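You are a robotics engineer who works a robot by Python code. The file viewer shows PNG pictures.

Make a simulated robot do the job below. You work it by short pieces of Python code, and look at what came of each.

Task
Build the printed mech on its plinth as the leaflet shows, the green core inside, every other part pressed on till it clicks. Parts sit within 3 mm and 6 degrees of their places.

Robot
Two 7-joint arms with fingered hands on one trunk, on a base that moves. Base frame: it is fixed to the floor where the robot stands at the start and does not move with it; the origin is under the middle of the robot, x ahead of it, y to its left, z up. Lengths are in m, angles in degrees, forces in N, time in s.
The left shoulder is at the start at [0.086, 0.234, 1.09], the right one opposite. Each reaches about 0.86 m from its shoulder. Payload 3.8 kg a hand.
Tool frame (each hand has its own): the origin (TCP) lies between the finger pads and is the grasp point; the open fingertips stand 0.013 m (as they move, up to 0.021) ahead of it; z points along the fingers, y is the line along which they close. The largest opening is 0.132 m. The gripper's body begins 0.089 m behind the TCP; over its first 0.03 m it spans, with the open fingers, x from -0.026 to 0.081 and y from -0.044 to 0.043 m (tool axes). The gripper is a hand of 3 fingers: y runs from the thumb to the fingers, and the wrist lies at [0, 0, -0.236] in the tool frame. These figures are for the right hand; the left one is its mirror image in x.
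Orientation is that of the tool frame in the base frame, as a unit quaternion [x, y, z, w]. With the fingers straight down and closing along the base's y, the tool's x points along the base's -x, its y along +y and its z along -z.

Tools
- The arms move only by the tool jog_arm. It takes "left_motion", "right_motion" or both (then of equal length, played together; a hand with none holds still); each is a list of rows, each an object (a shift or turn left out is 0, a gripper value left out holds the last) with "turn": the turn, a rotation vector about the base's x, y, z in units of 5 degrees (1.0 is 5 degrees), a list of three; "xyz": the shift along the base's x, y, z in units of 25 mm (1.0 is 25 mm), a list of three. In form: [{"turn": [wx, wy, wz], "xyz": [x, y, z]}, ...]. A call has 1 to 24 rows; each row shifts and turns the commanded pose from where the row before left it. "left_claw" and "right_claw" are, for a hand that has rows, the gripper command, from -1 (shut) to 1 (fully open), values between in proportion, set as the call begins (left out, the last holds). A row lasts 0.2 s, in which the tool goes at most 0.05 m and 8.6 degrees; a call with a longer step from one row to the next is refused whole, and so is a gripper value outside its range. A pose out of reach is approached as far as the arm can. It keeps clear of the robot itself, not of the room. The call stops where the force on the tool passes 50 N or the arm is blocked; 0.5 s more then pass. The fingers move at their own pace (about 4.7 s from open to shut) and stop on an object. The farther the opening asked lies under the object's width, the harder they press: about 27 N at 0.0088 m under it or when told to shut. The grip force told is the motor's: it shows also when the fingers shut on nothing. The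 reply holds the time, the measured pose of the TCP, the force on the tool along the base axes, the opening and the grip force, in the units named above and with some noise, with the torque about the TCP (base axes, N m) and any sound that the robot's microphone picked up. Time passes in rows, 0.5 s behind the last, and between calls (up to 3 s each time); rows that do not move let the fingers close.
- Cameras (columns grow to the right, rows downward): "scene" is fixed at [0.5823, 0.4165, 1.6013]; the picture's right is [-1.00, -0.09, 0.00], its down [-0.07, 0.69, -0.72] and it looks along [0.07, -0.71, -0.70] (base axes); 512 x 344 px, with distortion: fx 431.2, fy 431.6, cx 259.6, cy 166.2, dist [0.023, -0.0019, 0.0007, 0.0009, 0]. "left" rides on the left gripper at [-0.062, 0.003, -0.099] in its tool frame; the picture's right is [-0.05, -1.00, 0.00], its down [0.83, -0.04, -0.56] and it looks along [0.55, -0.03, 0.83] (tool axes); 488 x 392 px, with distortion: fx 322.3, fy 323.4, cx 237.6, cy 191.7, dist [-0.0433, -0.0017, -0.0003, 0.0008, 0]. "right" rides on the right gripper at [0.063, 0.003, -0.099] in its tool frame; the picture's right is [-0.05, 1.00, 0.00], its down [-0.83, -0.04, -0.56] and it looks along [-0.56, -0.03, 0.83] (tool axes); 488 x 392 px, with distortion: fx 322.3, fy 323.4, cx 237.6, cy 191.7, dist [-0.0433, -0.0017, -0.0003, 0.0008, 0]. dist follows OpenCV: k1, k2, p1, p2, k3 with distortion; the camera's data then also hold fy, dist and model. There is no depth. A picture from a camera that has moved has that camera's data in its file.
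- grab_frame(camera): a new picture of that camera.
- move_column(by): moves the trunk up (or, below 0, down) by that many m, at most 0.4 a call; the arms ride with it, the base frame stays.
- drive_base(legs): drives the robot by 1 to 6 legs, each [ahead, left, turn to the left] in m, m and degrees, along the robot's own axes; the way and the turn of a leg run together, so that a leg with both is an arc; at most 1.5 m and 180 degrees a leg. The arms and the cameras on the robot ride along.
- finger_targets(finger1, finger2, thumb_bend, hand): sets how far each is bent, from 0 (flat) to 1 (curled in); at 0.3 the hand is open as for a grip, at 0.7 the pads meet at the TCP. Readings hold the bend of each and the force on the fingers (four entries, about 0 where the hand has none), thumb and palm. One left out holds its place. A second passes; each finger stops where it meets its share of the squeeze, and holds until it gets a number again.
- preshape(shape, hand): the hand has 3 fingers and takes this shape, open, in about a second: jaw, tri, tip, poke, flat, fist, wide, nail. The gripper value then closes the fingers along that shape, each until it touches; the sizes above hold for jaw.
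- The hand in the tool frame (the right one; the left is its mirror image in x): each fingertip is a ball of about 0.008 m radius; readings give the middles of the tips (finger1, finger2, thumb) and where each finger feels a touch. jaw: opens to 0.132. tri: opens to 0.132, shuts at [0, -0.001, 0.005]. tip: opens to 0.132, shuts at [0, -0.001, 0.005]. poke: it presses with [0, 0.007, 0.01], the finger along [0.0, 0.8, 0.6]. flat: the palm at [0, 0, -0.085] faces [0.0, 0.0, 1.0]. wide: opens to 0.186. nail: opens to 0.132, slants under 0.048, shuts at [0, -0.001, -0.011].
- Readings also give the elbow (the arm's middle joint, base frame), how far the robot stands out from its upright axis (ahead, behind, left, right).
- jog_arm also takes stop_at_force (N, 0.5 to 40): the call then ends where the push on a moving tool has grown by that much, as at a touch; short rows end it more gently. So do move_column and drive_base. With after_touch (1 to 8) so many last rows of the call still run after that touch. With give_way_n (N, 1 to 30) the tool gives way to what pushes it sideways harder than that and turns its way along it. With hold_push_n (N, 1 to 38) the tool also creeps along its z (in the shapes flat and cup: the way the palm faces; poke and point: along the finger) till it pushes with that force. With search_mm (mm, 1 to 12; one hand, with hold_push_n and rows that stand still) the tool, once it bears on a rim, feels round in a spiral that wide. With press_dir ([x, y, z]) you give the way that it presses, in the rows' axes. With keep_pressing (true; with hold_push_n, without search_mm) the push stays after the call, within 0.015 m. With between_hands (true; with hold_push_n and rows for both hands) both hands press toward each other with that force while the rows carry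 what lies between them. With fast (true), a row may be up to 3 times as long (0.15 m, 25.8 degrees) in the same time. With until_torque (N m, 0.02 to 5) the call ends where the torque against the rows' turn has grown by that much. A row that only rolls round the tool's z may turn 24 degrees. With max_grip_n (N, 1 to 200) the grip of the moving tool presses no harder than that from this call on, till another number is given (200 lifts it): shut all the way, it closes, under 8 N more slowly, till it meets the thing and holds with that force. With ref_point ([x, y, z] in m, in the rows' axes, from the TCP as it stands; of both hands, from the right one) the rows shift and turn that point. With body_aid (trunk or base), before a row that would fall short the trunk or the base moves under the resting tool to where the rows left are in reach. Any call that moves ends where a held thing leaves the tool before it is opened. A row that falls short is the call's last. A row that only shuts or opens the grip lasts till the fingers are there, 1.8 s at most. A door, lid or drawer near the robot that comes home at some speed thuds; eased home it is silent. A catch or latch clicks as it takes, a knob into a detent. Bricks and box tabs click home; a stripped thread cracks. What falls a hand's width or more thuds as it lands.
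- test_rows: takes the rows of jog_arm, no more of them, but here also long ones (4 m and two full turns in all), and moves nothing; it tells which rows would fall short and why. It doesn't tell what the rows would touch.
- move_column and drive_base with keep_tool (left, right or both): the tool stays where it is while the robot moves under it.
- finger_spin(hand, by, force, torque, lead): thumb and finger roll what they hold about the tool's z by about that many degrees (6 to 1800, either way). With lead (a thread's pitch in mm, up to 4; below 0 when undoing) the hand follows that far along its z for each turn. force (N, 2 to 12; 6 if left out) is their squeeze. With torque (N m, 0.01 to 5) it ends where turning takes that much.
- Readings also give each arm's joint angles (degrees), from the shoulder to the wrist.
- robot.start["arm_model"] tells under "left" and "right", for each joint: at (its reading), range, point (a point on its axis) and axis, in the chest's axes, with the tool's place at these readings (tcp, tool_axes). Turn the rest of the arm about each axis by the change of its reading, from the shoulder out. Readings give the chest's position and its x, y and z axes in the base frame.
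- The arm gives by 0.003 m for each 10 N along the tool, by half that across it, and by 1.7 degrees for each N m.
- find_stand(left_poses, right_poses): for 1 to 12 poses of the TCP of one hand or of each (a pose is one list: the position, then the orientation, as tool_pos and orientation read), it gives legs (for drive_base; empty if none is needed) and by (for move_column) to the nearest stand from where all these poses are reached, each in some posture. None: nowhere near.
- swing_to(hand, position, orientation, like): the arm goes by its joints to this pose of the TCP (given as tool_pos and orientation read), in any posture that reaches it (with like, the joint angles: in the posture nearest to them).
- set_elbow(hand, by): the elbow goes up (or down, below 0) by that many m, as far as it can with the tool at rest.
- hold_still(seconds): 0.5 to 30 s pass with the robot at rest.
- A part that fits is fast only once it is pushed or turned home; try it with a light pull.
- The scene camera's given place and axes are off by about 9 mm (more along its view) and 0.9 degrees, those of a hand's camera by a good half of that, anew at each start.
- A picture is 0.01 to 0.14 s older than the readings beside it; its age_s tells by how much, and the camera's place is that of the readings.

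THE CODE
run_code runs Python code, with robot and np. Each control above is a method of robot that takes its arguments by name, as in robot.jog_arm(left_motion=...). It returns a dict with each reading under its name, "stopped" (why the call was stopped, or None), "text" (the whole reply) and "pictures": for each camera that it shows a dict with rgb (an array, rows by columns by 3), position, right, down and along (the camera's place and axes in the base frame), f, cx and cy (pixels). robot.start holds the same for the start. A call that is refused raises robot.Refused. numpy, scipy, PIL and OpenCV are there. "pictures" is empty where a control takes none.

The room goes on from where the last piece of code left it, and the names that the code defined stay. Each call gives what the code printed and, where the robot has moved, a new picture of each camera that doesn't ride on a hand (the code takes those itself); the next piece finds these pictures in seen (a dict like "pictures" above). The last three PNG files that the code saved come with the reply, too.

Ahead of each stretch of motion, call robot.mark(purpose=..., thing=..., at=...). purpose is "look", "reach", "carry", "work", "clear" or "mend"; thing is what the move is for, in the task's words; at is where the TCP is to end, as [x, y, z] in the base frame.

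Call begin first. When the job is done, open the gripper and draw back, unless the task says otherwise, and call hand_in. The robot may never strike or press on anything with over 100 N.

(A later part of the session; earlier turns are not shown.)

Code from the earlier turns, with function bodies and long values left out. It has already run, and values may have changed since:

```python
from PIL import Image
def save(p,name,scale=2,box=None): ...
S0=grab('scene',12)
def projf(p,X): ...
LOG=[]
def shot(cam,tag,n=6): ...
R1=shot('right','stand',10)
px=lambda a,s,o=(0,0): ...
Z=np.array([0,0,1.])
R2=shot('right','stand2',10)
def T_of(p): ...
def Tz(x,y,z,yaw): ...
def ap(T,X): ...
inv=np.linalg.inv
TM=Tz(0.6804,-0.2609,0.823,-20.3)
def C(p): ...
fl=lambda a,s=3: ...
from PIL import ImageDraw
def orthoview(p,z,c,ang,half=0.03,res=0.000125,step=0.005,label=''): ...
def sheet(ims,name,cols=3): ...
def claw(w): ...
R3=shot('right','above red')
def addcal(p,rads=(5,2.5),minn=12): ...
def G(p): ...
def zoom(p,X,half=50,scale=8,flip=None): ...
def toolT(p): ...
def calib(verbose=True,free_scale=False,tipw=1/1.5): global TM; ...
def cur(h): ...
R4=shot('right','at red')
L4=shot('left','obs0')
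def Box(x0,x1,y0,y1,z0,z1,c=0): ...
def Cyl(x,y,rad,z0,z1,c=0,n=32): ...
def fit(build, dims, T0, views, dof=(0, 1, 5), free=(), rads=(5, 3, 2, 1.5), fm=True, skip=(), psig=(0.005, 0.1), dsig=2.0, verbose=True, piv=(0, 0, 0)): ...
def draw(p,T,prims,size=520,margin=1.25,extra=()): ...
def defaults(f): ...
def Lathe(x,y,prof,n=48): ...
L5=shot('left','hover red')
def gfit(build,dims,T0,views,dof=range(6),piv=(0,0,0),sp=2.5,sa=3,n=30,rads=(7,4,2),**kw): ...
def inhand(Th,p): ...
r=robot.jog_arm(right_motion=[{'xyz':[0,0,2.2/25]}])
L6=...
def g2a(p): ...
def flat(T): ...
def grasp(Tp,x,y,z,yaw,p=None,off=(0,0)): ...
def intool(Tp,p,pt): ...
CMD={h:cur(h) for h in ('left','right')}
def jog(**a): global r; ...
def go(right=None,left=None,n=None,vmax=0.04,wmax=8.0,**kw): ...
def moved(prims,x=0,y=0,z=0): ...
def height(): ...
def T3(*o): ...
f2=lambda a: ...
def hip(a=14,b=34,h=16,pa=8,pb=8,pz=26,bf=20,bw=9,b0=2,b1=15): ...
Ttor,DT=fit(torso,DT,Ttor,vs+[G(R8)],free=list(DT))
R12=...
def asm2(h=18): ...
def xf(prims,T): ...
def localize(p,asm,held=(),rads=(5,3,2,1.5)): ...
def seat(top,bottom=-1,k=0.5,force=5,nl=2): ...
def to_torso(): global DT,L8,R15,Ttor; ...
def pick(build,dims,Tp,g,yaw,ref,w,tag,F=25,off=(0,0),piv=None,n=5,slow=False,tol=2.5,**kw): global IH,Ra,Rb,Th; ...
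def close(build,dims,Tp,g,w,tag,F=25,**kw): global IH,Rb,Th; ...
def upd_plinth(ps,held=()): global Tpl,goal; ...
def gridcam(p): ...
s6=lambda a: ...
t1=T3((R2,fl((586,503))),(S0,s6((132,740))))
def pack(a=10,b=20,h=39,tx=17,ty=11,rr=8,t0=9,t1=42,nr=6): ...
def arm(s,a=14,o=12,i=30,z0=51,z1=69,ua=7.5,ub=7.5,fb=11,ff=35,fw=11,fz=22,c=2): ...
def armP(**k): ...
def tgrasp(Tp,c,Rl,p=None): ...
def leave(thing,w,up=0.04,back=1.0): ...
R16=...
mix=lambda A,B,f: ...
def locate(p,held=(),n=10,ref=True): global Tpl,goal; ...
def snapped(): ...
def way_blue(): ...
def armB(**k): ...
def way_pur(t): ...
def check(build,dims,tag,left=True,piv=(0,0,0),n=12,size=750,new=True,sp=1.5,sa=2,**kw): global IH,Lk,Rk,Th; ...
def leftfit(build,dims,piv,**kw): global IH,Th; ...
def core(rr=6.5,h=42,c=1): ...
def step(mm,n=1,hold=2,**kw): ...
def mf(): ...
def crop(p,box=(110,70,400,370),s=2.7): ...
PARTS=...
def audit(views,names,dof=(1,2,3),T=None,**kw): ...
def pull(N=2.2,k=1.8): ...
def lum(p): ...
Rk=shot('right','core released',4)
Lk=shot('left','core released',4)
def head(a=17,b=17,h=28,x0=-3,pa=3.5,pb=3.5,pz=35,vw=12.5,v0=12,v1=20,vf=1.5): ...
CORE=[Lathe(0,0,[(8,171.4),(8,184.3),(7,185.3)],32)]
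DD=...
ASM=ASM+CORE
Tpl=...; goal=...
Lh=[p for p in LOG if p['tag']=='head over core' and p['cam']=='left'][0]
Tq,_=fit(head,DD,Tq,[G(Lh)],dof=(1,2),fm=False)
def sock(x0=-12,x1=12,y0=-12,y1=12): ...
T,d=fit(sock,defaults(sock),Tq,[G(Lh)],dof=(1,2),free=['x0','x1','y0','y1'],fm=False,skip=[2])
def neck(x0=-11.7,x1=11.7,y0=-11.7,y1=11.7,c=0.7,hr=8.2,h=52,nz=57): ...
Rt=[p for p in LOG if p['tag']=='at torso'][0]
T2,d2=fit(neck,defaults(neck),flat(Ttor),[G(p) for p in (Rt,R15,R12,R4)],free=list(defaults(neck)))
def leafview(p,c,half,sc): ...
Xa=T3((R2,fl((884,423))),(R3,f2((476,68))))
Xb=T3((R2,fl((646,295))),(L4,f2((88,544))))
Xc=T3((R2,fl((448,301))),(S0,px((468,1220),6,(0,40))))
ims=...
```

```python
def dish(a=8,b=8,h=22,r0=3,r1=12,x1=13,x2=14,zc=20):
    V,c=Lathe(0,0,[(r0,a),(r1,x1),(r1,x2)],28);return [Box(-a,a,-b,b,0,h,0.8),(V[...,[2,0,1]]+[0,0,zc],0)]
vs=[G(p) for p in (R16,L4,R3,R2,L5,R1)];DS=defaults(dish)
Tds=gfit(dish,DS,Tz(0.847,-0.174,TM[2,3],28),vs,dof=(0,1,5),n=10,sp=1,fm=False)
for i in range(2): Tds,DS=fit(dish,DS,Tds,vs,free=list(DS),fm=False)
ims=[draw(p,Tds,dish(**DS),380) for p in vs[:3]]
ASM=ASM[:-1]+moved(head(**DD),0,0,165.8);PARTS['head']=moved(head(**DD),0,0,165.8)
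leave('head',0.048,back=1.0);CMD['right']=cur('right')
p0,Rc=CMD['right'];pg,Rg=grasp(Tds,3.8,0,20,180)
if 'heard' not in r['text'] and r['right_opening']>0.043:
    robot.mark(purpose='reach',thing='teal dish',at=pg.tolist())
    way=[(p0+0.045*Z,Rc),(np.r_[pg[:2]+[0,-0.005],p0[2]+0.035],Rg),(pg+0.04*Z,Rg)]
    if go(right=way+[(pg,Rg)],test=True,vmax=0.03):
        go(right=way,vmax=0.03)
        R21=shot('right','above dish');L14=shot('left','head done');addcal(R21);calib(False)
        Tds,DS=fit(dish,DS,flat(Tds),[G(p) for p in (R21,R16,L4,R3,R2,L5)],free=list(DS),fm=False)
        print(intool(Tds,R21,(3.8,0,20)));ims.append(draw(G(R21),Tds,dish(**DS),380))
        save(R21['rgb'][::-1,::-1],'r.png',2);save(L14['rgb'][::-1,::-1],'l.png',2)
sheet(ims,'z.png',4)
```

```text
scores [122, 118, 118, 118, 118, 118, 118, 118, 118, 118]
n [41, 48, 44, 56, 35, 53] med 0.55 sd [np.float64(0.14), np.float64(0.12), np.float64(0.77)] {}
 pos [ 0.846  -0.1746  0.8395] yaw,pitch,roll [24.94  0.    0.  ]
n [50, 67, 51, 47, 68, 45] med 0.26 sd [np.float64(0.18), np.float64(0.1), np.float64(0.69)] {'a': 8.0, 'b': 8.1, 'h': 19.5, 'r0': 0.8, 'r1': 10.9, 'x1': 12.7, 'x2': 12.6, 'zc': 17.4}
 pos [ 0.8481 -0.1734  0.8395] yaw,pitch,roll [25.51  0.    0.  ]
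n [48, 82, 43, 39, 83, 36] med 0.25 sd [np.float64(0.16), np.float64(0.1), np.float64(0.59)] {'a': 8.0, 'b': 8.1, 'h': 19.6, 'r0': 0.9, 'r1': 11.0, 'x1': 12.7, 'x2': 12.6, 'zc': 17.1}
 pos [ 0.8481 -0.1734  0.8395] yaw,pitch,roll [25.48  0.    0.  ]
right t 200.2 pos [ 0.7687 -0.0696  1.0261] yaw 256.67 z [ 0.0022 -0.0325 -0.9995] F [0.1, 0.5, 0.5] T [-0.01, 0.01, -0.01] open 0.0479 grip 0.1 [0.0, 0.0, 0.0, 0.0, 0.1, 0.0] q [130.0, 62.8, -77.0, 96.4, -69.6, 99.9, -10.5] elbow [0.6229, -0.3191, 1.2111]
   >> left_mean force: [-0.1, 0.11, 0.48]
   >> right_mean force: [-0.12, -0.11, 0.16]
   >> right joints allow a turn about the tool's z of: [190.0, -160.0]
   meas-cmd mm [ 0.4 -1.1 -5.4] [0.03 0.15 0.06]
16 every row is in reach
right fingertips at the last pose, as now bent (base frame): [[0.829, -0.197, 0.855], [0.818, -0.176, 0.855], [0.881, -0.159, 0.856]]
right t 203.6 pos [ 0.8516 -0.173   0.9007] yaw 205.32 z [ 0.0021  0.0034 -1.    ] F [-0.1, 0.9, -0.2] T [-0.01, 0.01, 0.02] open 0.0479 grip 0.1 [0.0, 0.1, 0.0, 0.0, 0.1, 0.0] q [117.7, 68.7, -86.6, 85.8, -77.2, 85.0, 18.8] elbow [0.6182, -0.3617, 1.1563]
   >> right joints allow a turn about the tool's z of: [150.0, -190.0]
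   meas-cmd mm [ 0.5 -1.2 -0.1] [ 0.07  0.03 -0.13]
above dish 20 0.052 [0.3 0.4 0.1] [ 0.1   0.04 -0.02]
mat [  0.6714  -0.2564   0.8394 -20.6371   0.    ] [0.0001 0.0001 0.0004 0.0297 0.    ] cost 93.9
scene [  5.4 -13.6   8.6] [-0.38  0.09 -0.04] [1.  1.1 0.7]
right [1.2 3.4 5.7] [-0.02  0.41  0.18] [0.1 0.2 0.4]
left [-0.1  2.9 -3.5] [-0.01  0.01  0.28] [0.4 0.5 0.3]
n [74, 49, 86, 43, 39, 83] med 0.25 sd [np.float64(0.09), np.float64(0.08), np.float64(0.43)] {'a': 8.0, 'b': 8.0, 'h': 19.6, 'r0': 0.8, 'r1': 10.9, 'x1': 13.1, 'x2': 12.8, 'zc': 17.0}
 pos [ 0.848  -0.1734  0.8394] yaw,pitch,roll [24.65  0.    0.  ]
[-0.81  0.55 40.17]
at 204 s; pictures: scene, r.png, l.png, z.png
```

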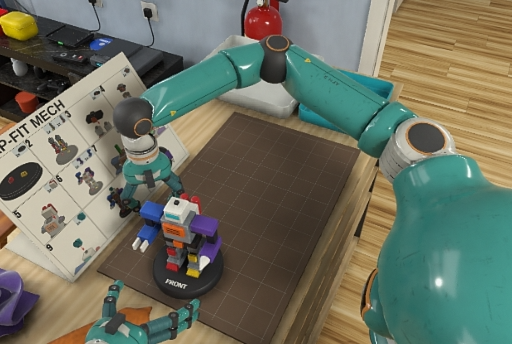

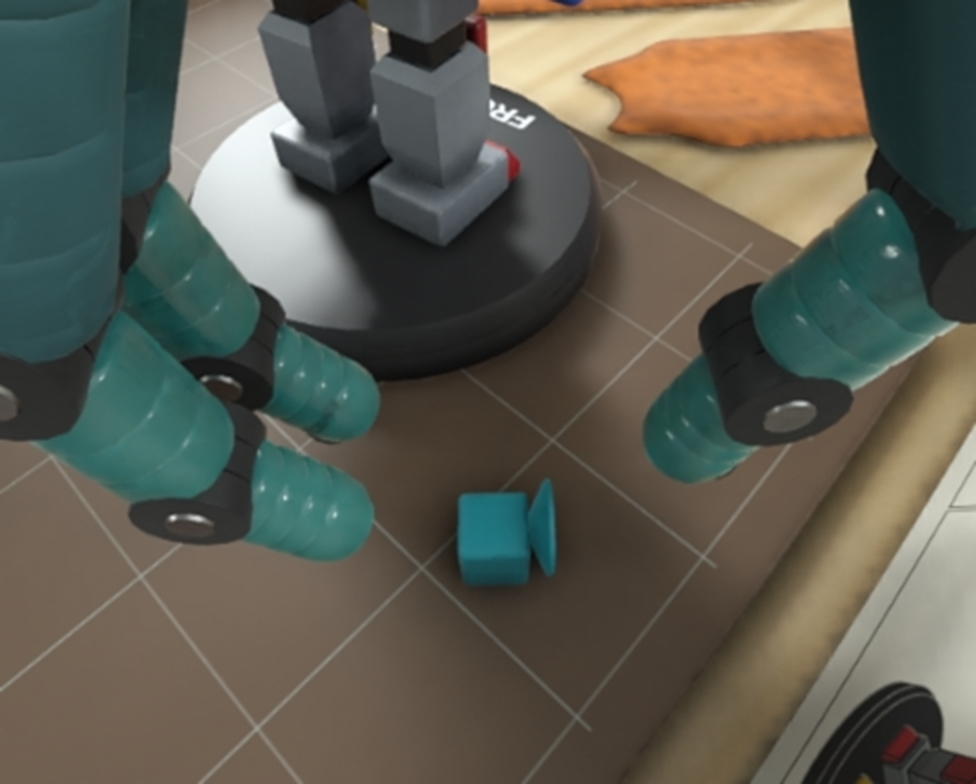

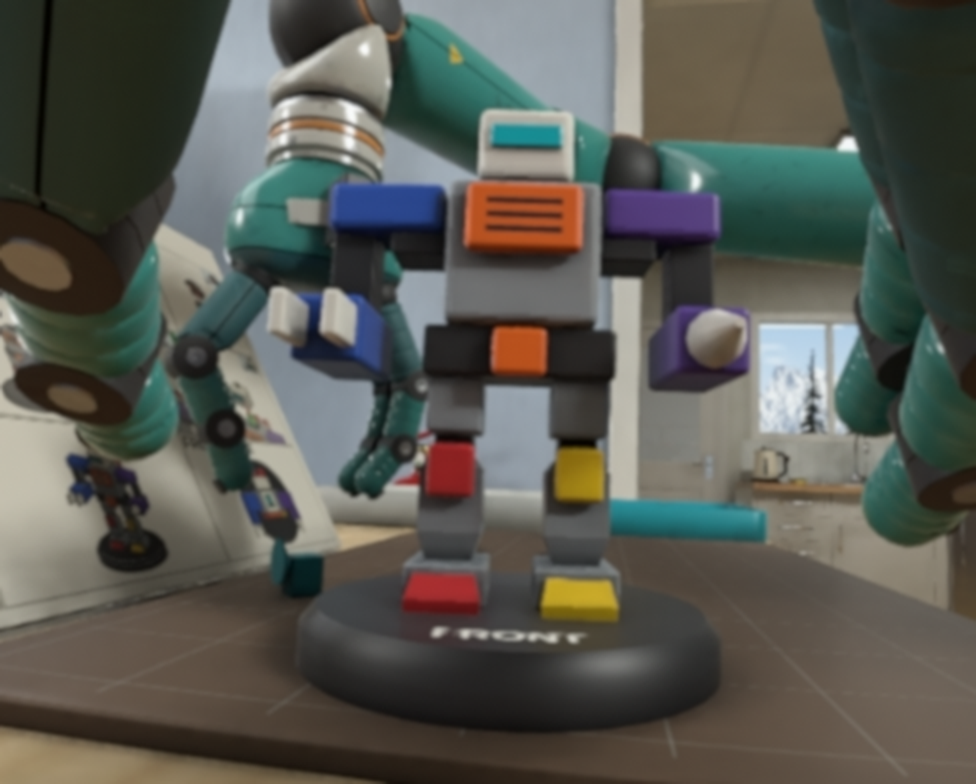

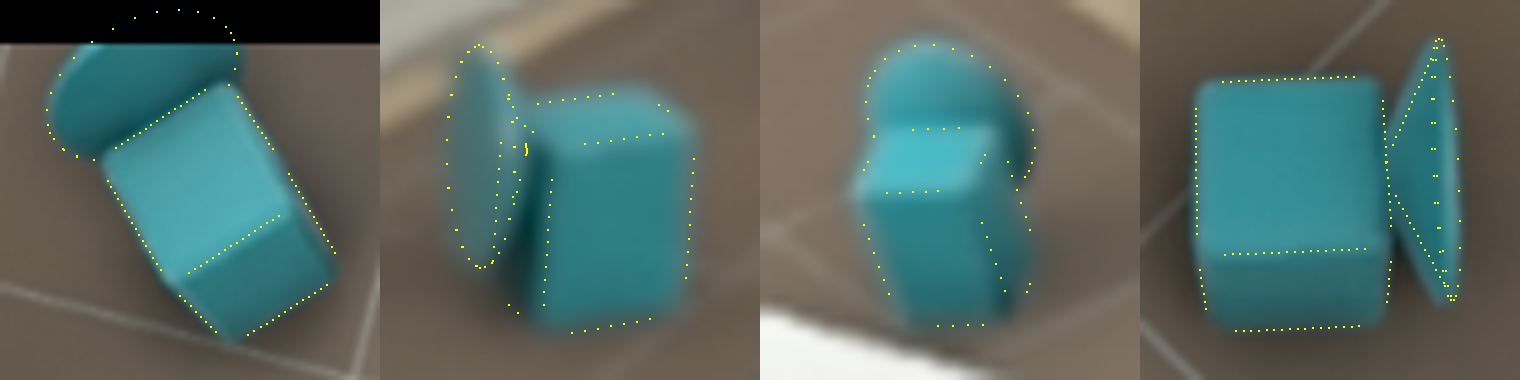

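```python
import inspect
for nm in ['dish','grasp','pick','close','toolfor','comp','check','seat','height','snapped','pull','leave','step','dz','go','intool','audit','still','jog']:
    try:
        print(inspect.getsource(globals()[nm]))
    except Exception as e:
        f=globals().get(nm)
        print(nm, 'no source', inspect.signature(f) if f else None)
print(DS); print(Tds); print(Tpl)
```

```text
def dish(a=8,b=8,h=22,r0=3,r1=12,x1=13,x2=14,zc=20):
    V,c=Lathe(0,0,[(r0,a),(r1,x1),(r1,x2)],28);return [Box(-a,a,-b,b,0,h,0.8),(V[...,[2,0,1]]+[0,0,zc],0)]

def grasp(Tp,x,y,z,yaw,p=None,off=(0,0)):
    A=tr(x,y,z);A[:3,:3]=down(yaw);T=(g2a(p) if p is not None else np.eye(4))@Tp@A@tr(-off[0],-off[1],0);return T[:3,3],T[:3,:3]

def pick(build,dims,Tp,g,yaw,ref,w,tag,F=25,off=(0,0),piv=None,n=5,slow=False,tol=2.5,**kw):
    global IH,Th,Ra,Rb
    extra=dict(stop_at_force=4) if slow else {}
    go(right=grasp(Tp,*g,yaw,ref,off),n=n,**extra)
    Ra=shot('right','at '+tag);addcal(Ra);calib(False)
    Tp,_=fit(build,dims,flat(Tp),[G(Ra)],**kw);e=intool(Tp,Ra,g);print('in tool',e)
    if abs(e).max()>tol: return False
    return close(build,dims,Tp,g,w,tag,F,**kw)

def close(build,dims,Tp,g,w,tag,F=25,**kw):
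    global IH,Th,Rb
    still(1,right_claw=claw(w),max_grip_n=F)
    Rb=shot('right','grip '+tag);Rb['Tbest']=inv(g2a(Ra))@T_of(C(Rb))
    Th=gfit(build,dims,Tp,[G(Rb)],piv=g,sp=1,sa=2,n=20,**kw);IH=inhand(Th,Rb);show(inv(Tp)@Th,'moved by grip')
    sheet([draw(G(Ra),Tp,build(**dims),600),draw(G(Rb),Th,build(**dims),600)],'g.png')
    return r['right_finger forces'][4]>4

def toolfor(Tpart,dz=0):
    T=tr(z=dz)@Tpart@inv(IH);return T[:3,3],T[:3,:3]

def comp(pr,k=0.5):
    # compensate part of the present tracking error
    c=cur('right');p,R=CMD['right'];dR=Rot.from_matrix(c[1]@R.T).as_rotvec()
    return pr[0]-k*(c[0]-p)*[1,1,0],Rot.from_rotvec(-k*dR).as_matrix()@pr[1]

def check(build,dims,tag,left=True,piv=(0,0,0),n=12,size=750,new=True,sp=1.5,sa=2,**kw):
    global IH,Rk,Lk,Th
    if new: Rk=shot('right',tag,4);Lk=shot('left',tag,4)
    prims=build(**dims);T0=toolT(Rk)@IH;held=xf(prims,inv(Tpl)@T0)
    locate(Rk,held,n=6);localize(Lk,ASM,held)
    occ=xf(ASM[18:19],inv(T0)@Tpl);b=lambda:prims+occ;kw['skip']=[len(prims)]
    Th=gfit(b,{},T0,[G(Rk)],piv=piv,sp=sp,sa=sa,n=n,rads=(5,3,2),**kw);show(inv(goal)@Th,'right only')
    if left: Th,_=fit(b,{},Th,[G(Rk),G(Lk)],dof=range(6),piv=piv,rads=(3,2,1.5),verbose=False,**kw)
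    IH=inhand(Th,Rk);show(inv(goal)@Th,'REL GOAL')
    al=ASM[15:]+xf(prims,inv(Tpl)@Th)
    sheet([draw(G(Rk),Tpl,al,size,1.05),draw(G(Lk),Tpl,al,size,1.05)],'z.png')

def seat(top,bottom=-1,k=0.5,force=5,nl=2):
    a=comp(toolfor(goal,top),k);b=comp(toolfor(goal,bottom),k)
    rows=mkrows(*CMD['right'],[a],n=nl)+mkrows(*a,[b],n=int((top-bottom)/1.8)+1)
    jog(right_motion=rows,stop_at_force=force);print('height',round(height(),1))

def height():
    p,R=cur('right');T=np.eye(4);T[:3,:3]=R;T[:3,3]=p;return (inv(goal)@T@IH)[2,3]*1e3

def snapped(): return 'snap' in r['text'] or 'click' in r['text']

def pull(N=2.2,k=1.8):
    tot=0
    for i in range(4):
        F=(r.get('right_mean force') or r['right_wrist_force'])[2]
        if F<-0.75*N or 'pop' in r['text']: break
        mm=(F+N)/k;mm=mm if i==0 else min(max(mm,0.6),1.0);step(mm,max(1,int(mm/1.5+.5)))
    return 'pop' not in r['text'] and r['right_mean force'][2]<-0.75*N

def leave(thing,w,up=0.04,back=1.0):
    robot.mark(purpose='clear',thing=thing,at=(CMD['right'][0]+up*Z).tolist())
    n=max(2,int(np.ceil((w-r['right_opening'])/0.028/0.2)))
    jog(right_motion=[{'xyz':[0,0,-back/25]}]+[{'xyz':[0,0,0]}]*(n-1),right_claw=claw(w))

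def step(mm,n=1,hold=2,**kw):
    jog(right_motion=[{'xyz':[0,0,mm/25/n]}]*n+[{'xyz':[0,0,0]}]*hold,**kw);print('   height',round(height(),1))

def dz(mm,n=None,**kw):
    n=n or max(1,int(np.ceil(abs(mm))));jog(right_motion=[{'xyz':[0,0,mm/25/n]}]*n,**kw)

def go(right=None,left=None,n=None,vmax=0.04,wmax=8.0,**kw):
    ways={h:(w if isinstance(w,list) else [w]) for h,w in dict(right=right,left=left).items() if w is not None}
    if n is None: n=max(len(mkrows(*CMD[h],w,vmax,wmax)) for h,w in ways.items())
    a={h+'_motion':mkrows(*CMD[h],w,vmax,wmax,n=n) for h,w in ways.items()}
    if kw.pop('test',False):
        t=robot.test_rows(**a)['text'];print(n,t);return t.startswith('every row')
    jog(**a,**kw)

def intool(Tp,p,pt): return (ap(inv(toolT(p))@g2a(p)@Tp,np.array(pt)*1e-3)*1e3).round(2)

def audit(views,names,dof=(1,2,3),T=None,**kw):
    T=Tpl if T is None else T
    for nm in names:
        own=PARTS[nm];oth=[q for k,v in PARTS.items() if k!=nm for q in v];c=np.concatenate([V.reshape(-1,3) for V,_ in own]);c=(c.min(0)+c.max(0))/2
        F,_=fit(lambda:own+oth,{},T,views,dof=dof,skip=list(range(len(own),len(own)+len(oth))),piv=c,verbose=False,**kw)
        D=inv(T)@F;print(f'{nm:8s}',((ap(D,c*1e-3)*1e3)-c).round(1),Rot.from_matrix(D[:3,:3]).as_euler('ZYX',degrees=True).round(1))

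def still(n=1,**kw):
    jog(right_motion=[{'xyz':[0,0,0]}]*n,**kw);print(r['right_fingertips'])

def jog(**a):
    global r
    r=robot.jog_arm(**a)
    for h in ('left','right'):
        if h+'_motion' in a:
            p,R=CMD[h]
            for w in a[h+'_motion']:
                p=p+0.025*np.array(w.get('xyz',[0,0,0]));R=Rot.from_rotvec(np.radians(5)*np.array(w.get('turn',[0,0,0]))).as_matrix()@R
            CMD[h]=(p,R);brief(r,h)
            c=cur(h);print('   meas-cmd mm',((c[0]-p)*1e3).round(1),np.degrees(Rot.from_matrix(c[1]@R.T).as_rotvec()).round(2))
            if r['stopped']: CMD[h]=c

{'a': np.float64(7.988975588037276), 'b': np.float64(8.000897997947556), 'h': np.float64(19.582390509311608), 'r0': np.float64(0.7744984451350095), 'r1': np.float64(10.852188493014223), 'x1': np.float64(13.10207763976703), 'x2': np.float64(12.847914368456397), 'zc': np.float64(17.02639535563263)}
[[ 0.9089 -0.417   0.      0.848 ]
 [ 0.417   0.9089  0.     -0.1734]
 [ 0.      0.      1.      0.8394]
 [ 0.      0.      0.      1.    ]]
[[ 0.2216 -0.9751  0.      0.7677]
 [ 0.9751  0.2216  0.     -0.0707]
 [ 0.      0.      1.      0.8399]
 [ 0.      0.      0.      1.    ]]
at 204 s; pictures: none, as the robot has not moved
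```

```python
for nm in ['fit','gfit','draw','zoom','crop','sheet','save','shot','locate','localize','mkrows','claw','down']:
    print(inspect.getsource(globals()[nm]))
from PIL import Image
Image.fromarray(R21['rgb']).resize((976,784),Image.LANCZOS).save('a.png')
sheet([draw(G(R21),Tds,dish(**DS),800)],'b.png')
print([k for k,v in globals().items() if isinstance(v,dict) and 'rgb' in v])
```

```text
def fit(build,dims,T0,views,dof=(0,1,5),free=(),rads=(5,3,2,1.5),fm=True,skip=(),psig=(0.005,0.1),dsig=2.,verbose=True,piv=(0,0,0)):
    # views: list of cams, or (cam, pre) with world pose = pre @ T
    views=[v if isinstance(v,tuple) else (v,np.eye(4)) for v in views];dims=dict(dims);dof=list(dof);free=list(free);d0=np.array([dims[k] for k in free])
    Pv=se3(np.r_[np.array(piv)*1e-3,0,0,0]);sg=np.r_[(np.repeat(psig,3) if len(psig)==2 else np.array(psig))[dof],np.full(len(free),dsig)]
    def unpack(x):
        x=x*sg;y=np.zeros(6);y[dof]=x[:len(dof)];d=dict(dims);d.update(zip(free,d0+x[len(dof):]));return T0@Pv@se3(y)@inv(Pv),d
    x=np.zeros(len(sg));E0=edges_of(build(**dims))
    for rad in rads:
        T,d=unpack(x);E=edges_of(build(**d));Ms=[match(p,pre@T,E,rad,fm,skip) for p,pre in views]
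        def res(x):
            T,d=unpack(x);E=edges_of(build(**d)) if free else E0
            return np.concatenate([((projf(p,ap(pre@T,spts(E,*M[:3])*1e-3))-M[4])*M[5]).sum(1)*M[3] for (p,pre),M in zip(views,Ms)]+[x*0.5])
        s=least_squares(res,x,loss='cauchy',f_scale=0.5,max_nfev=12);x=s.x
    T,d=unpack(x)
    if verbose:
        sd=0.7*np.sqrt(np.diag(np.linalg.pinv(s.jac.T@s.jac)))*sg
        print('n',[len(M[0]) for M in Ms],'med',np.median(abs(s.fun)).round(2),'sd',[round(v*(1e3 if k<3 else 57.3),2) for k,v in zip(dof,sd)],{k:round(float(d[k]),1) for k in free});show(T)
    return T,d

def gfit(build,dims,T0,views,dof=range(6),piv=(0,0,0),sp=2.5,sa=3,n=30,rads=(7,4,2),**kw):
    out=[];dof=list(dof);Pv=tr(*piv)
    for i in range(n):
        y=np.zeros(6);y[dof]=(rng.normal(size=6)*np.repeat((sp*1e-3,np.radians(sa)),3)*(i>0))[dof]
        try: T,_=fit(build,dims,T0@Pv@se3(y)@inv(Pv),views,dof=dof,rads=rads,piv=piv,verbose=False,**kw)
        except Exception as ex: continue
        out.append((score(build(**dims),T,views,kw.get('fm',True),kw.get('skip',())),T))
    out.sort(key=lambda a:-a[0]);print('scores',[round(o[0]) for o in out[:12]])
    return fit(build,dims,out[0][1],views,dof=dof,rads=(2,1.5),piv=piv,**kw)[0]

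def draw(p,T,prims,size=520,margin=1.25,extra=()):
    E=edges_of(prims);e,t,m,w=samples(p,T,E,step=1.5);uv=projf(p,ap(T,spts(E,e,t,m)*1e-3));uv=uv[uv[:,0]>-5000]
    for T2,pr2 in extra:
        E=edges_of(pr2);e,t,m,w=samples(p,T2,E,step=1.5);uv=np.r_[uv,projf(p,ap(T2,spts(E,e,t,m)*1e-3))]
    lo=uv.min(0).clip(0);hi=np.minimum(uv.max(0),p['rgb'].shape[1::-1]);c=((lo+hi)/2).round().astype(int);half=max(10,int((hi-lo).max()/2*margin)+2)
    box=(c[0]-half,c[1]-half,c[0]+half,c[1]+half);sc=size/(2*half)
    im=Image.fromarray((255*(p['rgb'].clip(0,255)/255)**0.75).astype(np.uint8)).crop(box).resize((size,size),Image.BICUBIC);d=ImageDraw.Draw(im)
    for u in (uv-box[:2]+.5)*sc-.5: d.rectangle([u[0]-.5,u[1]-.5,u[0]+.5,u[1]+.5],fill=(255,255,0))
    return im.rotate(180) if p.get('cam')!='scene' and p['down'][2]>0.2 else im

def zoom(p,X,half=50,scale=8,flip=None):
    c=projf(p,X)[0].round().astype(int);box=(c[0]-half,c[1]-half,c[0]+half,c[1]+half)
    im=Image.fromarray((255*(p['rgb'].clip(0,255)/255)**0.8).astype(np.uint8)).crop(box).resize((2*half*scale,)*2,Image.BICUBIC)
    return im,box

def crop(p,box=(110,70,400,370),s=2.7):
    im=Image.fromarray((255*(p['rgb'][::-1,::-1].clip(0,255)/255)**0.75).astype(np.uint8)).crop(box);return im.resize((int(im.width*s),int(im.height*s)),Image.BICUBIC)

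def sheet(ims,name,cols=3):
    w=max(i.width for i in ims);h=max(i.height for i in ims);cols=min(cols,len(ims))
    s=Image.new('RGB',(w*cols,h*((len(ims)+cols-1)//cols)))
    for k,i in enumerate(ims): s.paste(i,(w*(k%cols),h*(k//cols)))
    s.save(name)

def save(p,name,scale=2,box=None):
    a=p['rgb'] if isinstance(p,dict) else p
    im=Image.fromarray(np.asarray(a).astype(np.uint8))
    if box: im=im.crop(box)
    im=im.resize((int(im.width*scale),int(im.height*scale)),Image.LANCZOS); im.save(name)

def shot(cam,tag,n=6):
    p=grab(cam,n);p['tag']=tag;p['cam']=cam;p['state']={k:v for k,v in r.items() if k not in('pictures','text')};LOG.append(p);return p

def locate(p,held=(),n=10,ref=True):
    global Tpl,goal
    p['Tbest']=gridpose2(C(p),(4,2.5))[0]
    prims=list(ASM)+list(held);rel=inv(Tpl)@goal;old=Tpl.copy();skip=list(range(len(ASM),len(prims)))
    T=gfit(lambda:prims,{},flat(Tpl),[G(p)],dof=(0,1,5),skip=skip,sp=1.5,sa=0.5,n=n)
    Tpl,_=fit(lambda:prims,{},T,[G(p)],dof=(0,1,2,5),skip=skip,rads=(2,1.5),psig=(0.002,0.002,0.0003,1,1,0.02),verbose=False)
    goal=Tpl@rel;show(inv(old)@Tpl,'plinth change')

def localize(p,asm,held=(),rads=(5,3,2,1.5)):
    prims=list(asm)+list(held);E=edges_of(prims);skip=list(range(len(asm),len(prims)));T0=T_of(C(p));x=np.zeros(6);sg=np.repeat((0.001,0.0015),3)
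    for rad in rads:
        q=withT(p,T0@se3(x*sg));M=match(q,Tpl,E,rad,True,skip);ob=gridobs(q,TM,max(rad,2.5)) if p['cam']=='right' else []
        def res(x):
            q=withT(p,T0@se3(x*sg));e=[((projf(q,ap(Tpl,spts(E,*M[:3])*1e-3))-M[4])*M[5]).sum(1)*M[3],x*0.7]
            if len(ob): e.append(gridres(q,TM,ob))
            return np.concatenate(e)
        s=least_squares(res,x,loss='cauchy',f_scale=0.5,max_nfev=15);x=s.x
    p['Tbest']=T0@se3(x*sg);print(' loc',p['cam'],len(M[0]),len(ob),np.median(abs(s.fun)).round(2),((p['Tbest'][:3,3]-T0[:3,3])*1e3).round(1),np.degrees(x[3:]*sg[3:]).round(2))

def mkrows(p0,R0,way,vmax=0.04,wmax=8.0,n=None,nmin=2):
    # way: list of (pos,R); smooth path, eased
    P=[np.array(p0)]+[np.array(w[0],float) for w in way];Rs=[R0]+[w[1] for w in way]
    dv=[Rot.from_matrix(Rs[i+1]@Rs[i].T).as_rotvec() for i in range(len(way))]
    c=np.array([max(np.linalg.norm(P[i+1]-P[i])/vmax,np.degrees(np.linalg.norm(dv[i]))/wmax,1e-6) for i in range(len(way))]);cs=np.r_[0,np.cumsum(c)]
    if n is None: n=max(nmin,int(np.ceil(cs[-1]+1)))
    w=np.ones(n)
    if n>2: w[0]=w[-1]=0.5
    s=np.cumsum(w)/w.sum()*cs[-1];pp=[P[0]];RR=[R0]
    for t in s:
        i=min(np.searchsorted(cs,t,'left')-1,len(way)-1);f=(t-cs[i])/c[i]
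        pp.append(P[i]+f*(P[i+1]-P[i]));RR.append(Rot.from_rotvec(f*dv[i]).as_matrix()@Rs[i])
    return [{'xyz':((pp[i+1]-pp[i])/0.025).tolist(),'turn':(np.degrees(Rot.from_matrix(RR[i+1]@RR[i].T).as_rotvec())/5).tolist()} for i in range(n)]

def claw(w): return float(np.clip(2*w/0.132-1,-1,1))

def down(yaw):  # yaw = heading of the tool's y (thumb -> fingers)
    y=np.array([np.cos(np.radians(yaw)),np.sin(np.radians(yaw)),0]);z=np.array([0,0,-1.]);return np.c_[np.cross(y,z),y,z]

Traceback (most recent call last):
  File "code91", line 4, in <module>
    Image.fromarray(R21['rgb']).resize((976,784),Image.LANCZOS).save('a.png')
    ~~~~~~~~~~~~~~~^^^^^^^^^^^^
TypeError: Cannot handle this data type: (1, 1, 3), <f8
at 204 s; pictures: none, as the robot has not moved
```

```python
save(R21,'a.png')
DS2=dict(DS);DS2.update(x1=12.5,x2=13.2)
vs=[]
for p in LOG:
    try:
        uv=projf(G(p),Tds[:3,3][None]+[0,0,0.015])[0]
    except Exception as e: continue
    H,W=p['rgb'].shape[:2]
    if 10<uv[0]<W-10 and 10<uv[1]<H-10:
        d=np.linalg.norm(np.array(p['position'])-Tds[:3,3]);vs.append((d,p))
vs.sort(key=lambda a:a[0]);print([(round(d,2),p['cam'],p['tag']) for d,p in vs])
sheet([draw(G(p),Tds,dish(**DS2),400,1.5) for d,p in vs[:12]],'b.png',4)
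```

```text
[(np.float64(0.17), 'right', 'above dish'), (np.float64(0.21), 'right', 'above pack'), (np.float64(0.29), 'right', 'pack pressed'), (np.float64(0.29), 'right', 'pack pressed'), (np.float64(0.3), 'right', 'pack over peg'), (np.float64(0.3), 'right', 'pack behind'), (np.float64(0.33), 'left', 'torso over peg'), (np.float64(0.33), 'left', 'hip done'), (np.float64(0.33), 'left', 'hip over pegs'), (np.float64(0.33), 'left', 'yellow pressed'), (np.float64(0.33), 'left', 'legs done'), (np.float64(0.33), 'left', 'hip pressed'), (np.float64(0.33), 'left', 'core over neck'), (np.float64(0.33), 'left', 'hover red'), (np.float64(0.33), 'left', 'red over peg'), (np.float64(0.33), 'left', 'red done'), (np.float64(0.33), 'left', 'yellow over peg'), (np.float64(0.33), 'left', 'pack pressed'), (np.float64(0.33), 'left', 'red pulled'), (np.float64(0.33), 'left', 'purple beside'), (np.float64(0.33), 'left', 'torso pressed'), (np.float64(0.33), 'left', 'red on peg'), (np.float64(0.33), 'left', 'neck pressed'), (np.float64(0.33), 'left', 'head pressed'), (np.float64(0.33), 'left', 'head nudged'), (np.float64(0.33), 'left', 'blue beside'), (np.float64(0.33), 'left', 'head over core'), (np.float64(0.33), 'left', 'head done'), (np.float64(0.33), 'left', 'red pressed'), (np.float64(0.33), 'left', 'blue over peg'), (np.float64(0.33), 'left', 'purple pull'), (np.float64(0.33), 'left', 'purple clear'), (np.float64(0.33), 'left', 'purple over peg'), (np.float64(0.33), 'left', 'over neck'), (np.float64(0.33), 'left', 'arms done2'), (np.float64(0.33), 'left', 'core at rim'), (np.float64(0.33), 'left', 'core in'), (np.float64(0.33), 'left', 'core released'), (np.float64(0.33), 'left', 'head low'), (np.float64(0.33), 'left', 'head at neck'), (np.float64(0.33), 'left', 'arms done'), (np.float64(0.33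), 'left', 'purple again'), (np.float64(0.33), 'left', 'purple pressed'), (np.float64(0.33), 'left', 'eased'), (np.float64(0.33), 'left', 'core done'), (np.float64(0.33), 'left', 'head pushed'), (np.float64(0.33), 'left', 'blue pressed'), (np.float64(0.33), 'left', 'blue done'), (np.float64(0.33), 'left', 'blue pulled'), (np.float64(0.34), 'left', 'pack pressed'), (np.float64(0.34), 'left', 'pack behind'), (np.float64(0.34), 'left', 'pack over peg'), (np.float64(0.34), 'left', 'torso done'), (np.float64(0.35), 'left', 'obs0'), (np.float64(0.54), 'right', 'above red'), (np.float64(0.56), 'right', 'stand2'), (np.float64(0.65), 'right', 'stand'), (np.float64(1.0), 'scene', 'stand'), (np.float64(1.0), 'scene', 'stand2'), (np.float64(1.0), 'scene', 'red done'), (np.float64(1.0), 'scene', 'legs')]
at 204 s; pictures: a.png, b.png
```

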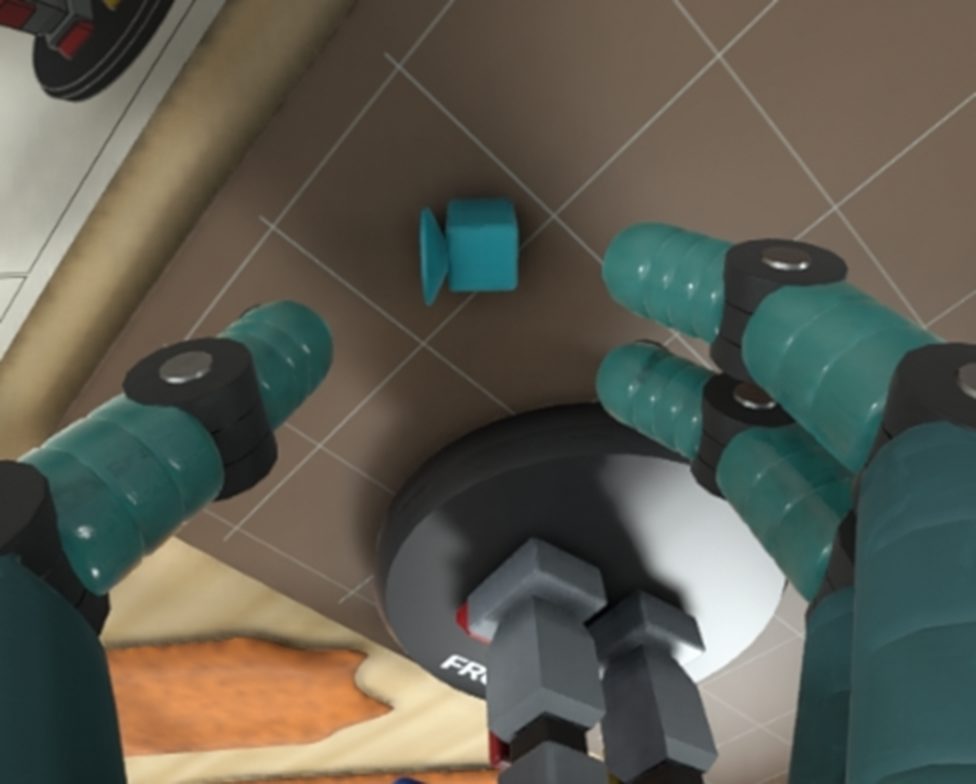

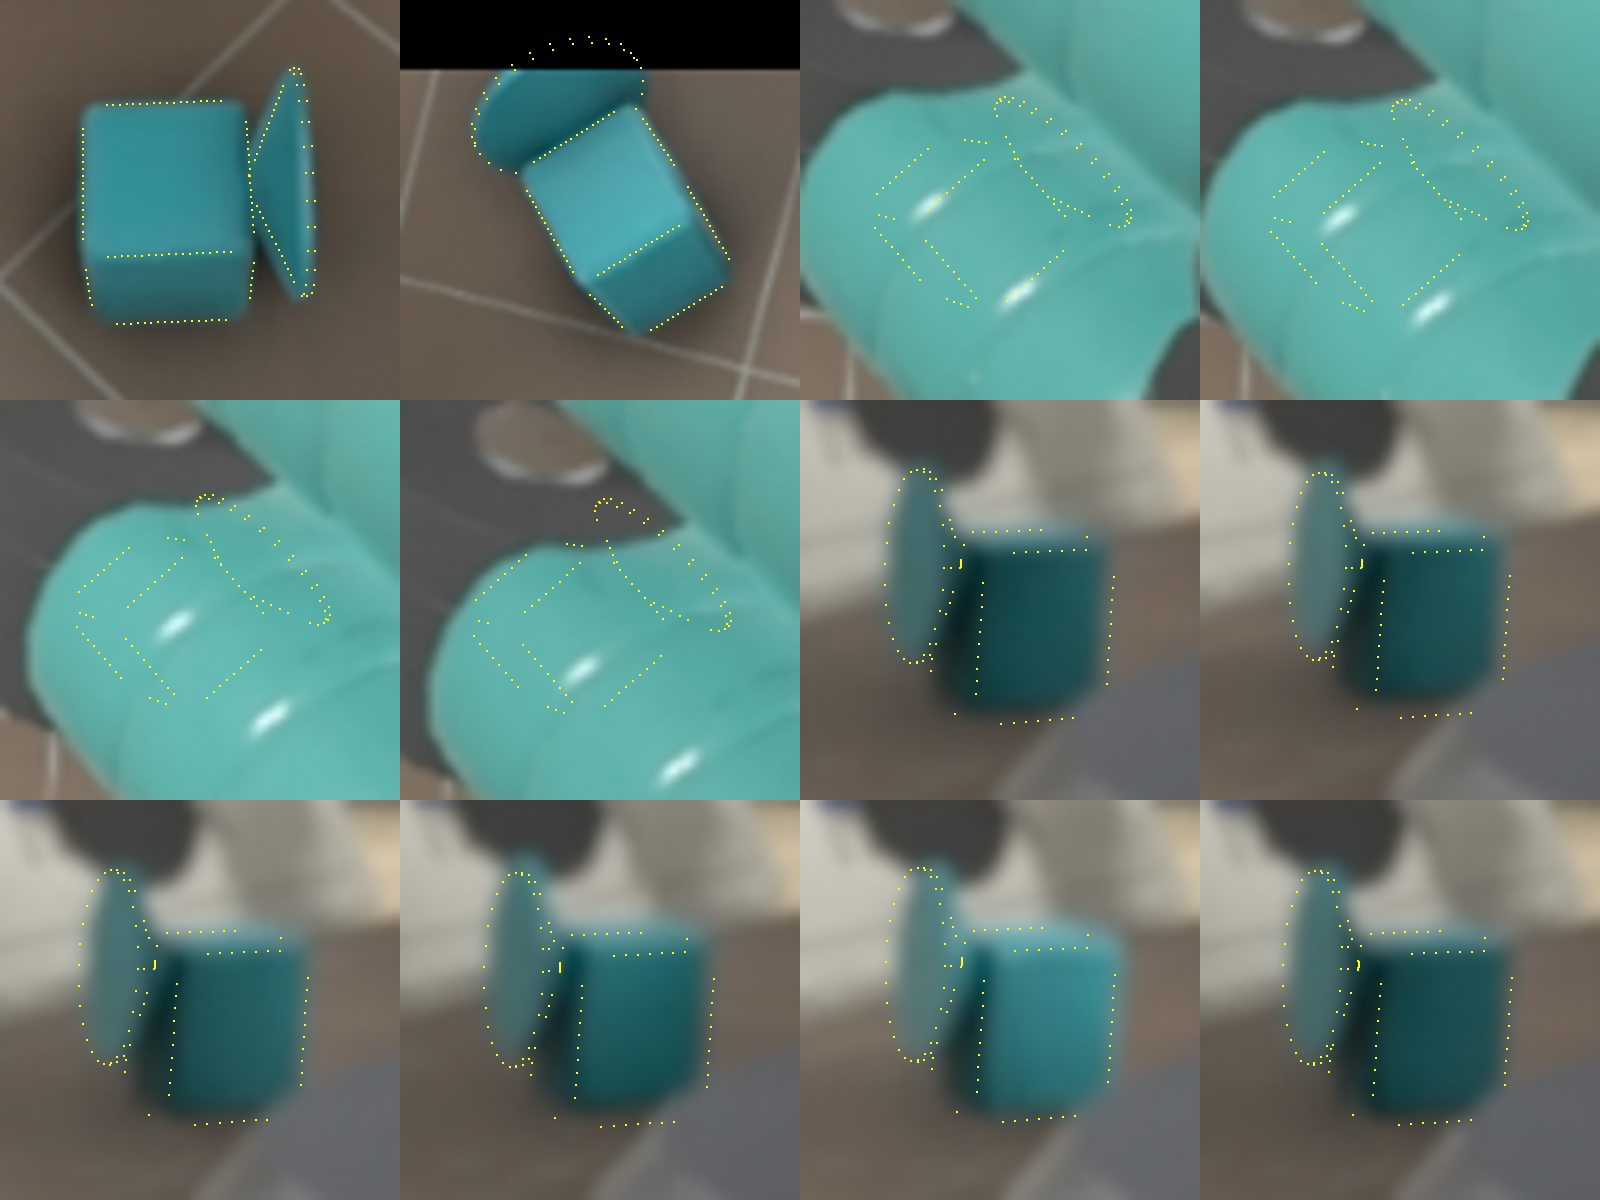

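```python
DS=DS2;gD=(3.2,0,18.5)
pr=grasp(Tds,*gD,180,R21);print(pr[0],CMD['right'][0])
robot.mark(purpose='reach',thing='teal dish',at=pr[0].tolist())
go(right=pr,n=5,stop_at_force=3.5)
Ra=shot('right','at dish');addcal(Ra);calib(False)
Tds2,_=fit(dish,DS,flat(Tds),[G(Ra)],fm=False);print('in tool',intool(Tds2,Ra,gD),intool(Tds2,Ra,(-8,0,14)),intool(Tds2,Ra,(13,0,14)))
print(r['right_fingertips'])
save(Ra,'a.png');sheet([draw(G(Ra),Tds2,dish(**DS),700)],'b.png')
```

```text
[ 0.8506 -0.1727  0.8577] [ 0.8515 -0.1718  0.8995]
right t 205.7 pos [ 0.8531 -0.1746  0.8582] yaw 204.75 z [ 0.0011  0.0017 -1.    ] F [0.5, 0.2, -0.1] T [0.02, 0.02, 0.01] open 0.0479 grip 0.0 [0.0, 0.1, 0.1, 0.1, 0.1, 0.1] q [113.6, 67.8, -87.4, 86.3, -79.5, 80.6, 19.8] elbow [0.6205, -0.3642, 1.1351]
   >> right joints allow a turn about the tool's z of: [150.0, -190.0]
   meas-cmd mm [ 2.2 -1.3  2. ] [ 0.08 -0.02  0.15]
at dish 13 0.026 [-0.2  0.5 -2.2] [0.21 0.01 0.06]
mat [  0.6714  -0.2564   0.8394 -20.6459  -0.    ] [0.0001 0.0001 0.0004 0.0289 0.    ] cost 102.8
scene [  5.3 -13.6   8.6] [-0.39  0.1  -0.04] [1.  1.1 0.7]
right [1.2 3.4 5.8] [-0.03  0.4   0.19] [0.1 0.2 0.4]
left [-0.1  2.9 -3.5] [-0.01 -0.    0.29] [0.4 0.5 0.3]
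n [84] med 0.3 sd [np.float64(0.05), np.float64(0.09), np.float64(0.51)] {}
 pos [ 0.8479 -0.1734  0.8394] yaw,pitch,roll [23.81  0.    0.  ]
in tool [-1.72  1.15  0.27] [-1.92 12.36  4.76] [-1.55 -8.64  4.78]
[[0.0126, 0.0318, 0.0046], [-0.0118, 0.0314, 0.0047], [-0.0003, -0.0321, 0.0038]]
at 206 s; pictures: scene, a.png, b.png
```

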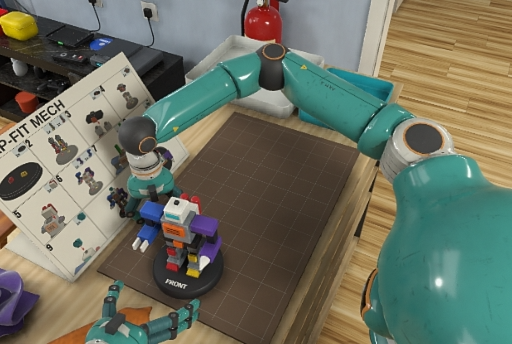

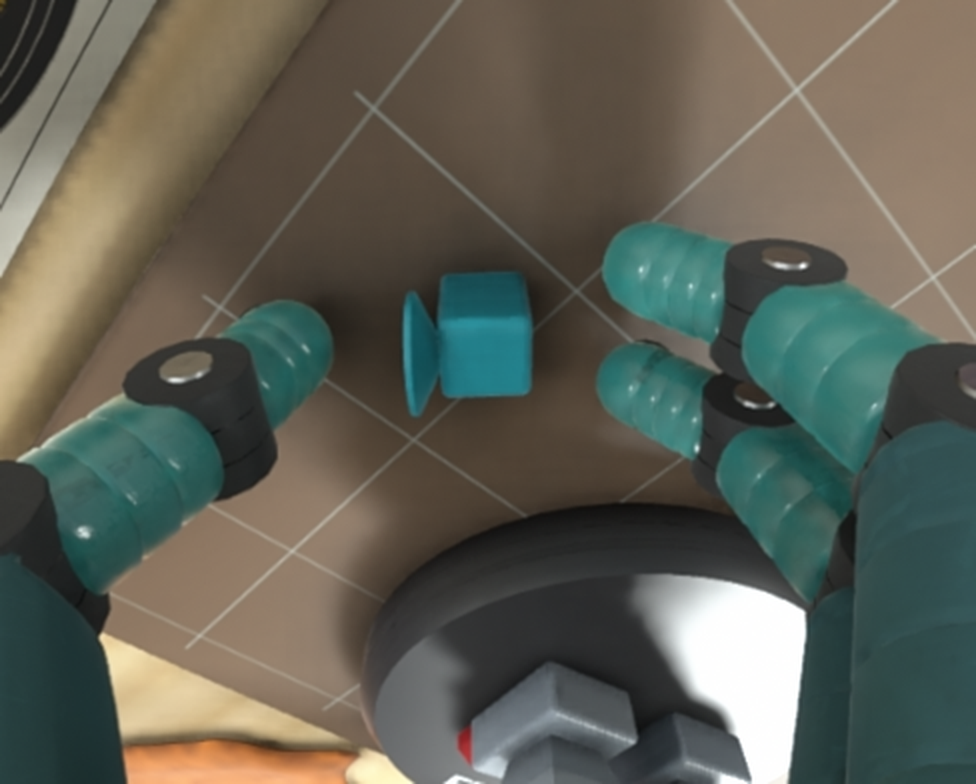

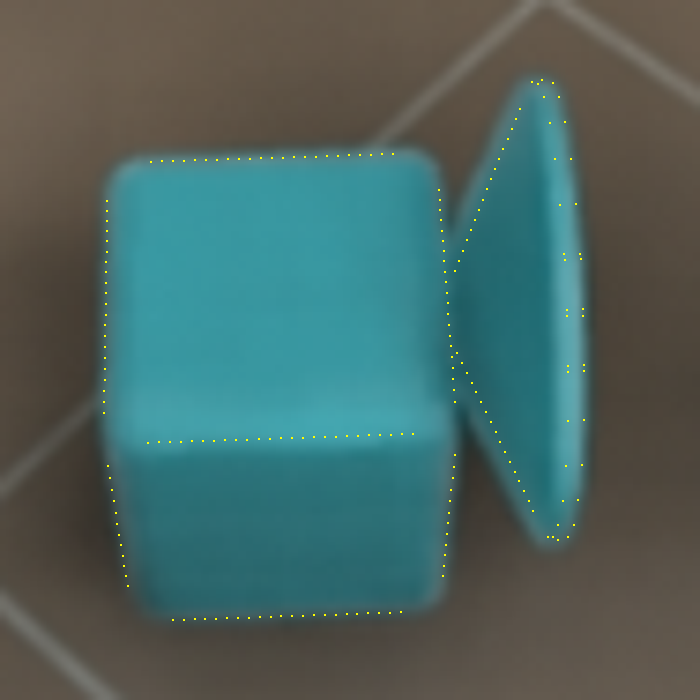

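```python
R=CMD['right'][1];d=R@np.array([-1.9,1.2,0])
jog(right_motion=[{'xyz':(d/25/2).tolist()}]*2+[{'xyz':[0,0,0]}],right_claw=claw(0.026))
Ra=shot('right','at dish2');addcal(Ra);calib(False)
Tds2,_=fit(dish,DS,flat(Tds),[G(Ra)],fm=False);print('in tool',intool(Tds2,Ra,gD),intool(Tds2,Ra,(-8,0,14)),intool(Tds2,Ra,(13,0,14)))
print(r['right_fingertips'])
save(Ra,'a.png',4,(130,80,340,260));sheet([draw(G(Ra),Tds2,dish(**DS),700,2)],'b.png')
```

```text
right t 206.7 pos [ 0.8508 -0.1719  0.8583] yaw 204.75 z [ 0.0011  0.0017 -1.    ] F [-0.2, -0.4, 0.5] T [0.01, -0.04, 0.0] open 0.0263 grip 0.0 [0.0, 0.0, 0.0, 0.0, 0.0, 0.0] q [113.6, 67.9, -87.4, 87.0, -79.6, 80.6, 20.3] elbow [0.6205, -0.3609, 1.1362]
   >> right joints allow a turn about the tool's z of: [150.0, -190.0]
   meas-cmd mm [1.8 0.6 0.8] [ 0.12 -0.18  0.23]
at dish2 14 0.047 [-0.6 -0.5 -0.6] [ 0.02 -0.16 -0.09]
mat [  0.6715  -0.2564   0.8394 -20.6446   0.    ] [0.0001 0.0001 0.0004 0.0283 0.    ] cost 104.8
scene [  5.3 -13.6   8.6] [-0.39  0.1  -0.04] [1.  1.1 0.7]
right [1.2 3.4 5.8] [-0.03  0.4   0.19] [0.1 0.2 0.4]
left [-0.1  2.9 -3.5] [-0.01  0.    0.29] [0.4 0.5 0.3]
n [86] med 0.26 sd [np.float64(0.05), np.float64(0.08), np.float64(0.49)] {}
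 pos [ 0.8477 -0.1734  0.8394] yaw,pitch,roll [24.29  0.    0.  ]
in tool [0.92 0.16 0.02] [ 0.81 11.37  4.48] [ 1.01 -9.63  4.55]
[[0.0121, 0.0201, 0.0052], [-0.0117, 0.0198, 0.0045], [-0.0006, -0.0198, 0.0035]]
at 207 s; pictures: scene, a.png, b.png
```

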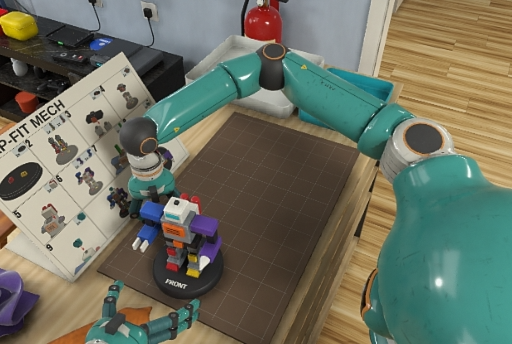

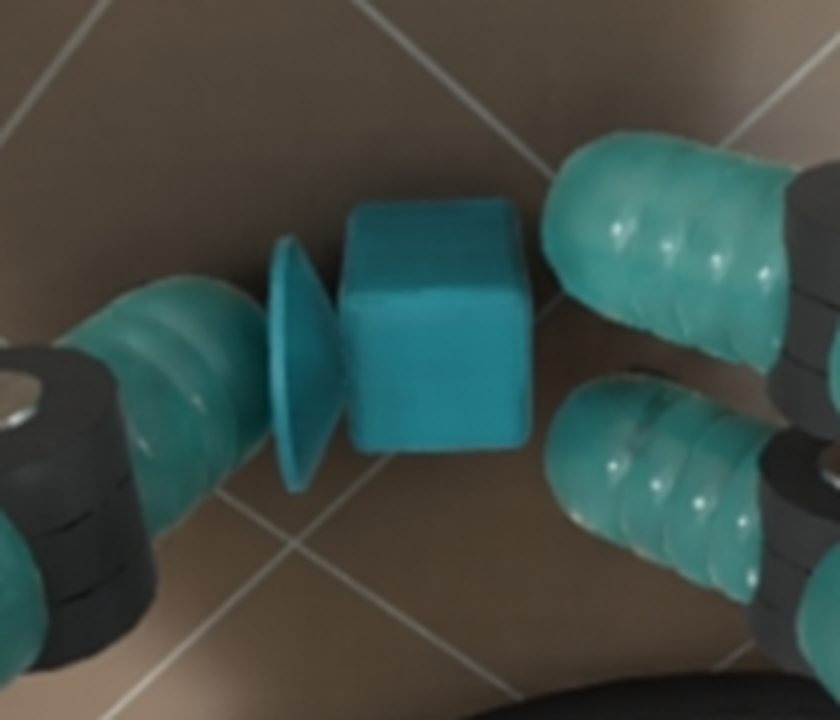

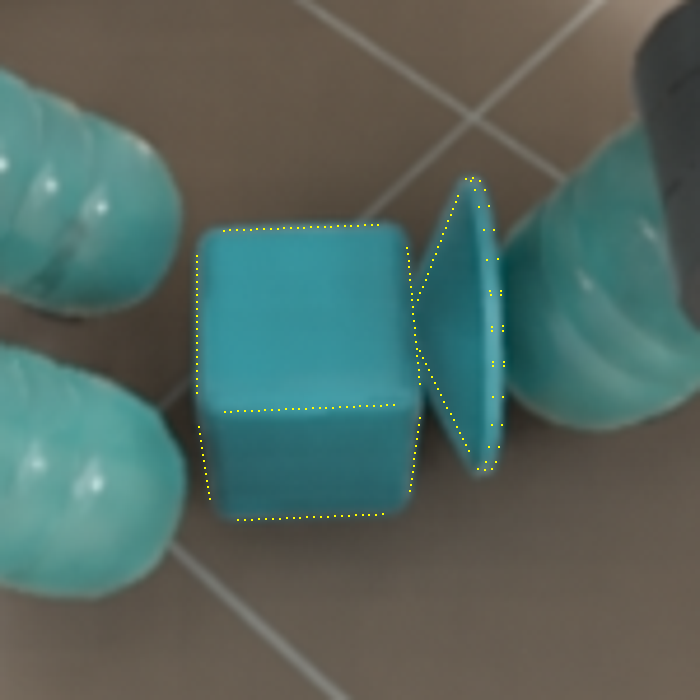

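```python
def tipsdraw(p,tips,box=(130,80,340,260),s=5):
    im=Image.fromarray((255*(p['rgb'].clip(0,255)/255)**0.75).astype(np.uint8)).crop(box);im=im.resize((im.width*s,im.height*s),Image.BICUBIC);d=ImageDraw.Draw(im)
    c=C(p);T=toolT(p);cp=T_of(c)[:3,3]
    for t in tips:
        X=ap(T,np.array(t));v=X-cp;v/=np.linalg.norm(v);a=np.cross(v,[1,0,0]);a/=np.linalg.norm(a);b=np.cross(v,a)
        th=np.linspace(0,2*np.pi,60);P=X+0.008*(np.cos(th)[:,None]*a+np.sin(th)[:,None]*b)
        for u in (projf(c,P)-box[:2]+.5)*s-.5: d.rectangle([u[0]-1,u[1]-1,u[0]+1,u[1]+1],fill=(255,255,0))
    return im
tipsdraw(Ra,[[0.012,0.020,0.0048],[-0.012,0.020,0.0048],[0,-0.0205,0.004]]).save('a.png')
```

```text
at 207 s; pictures: a.png
```

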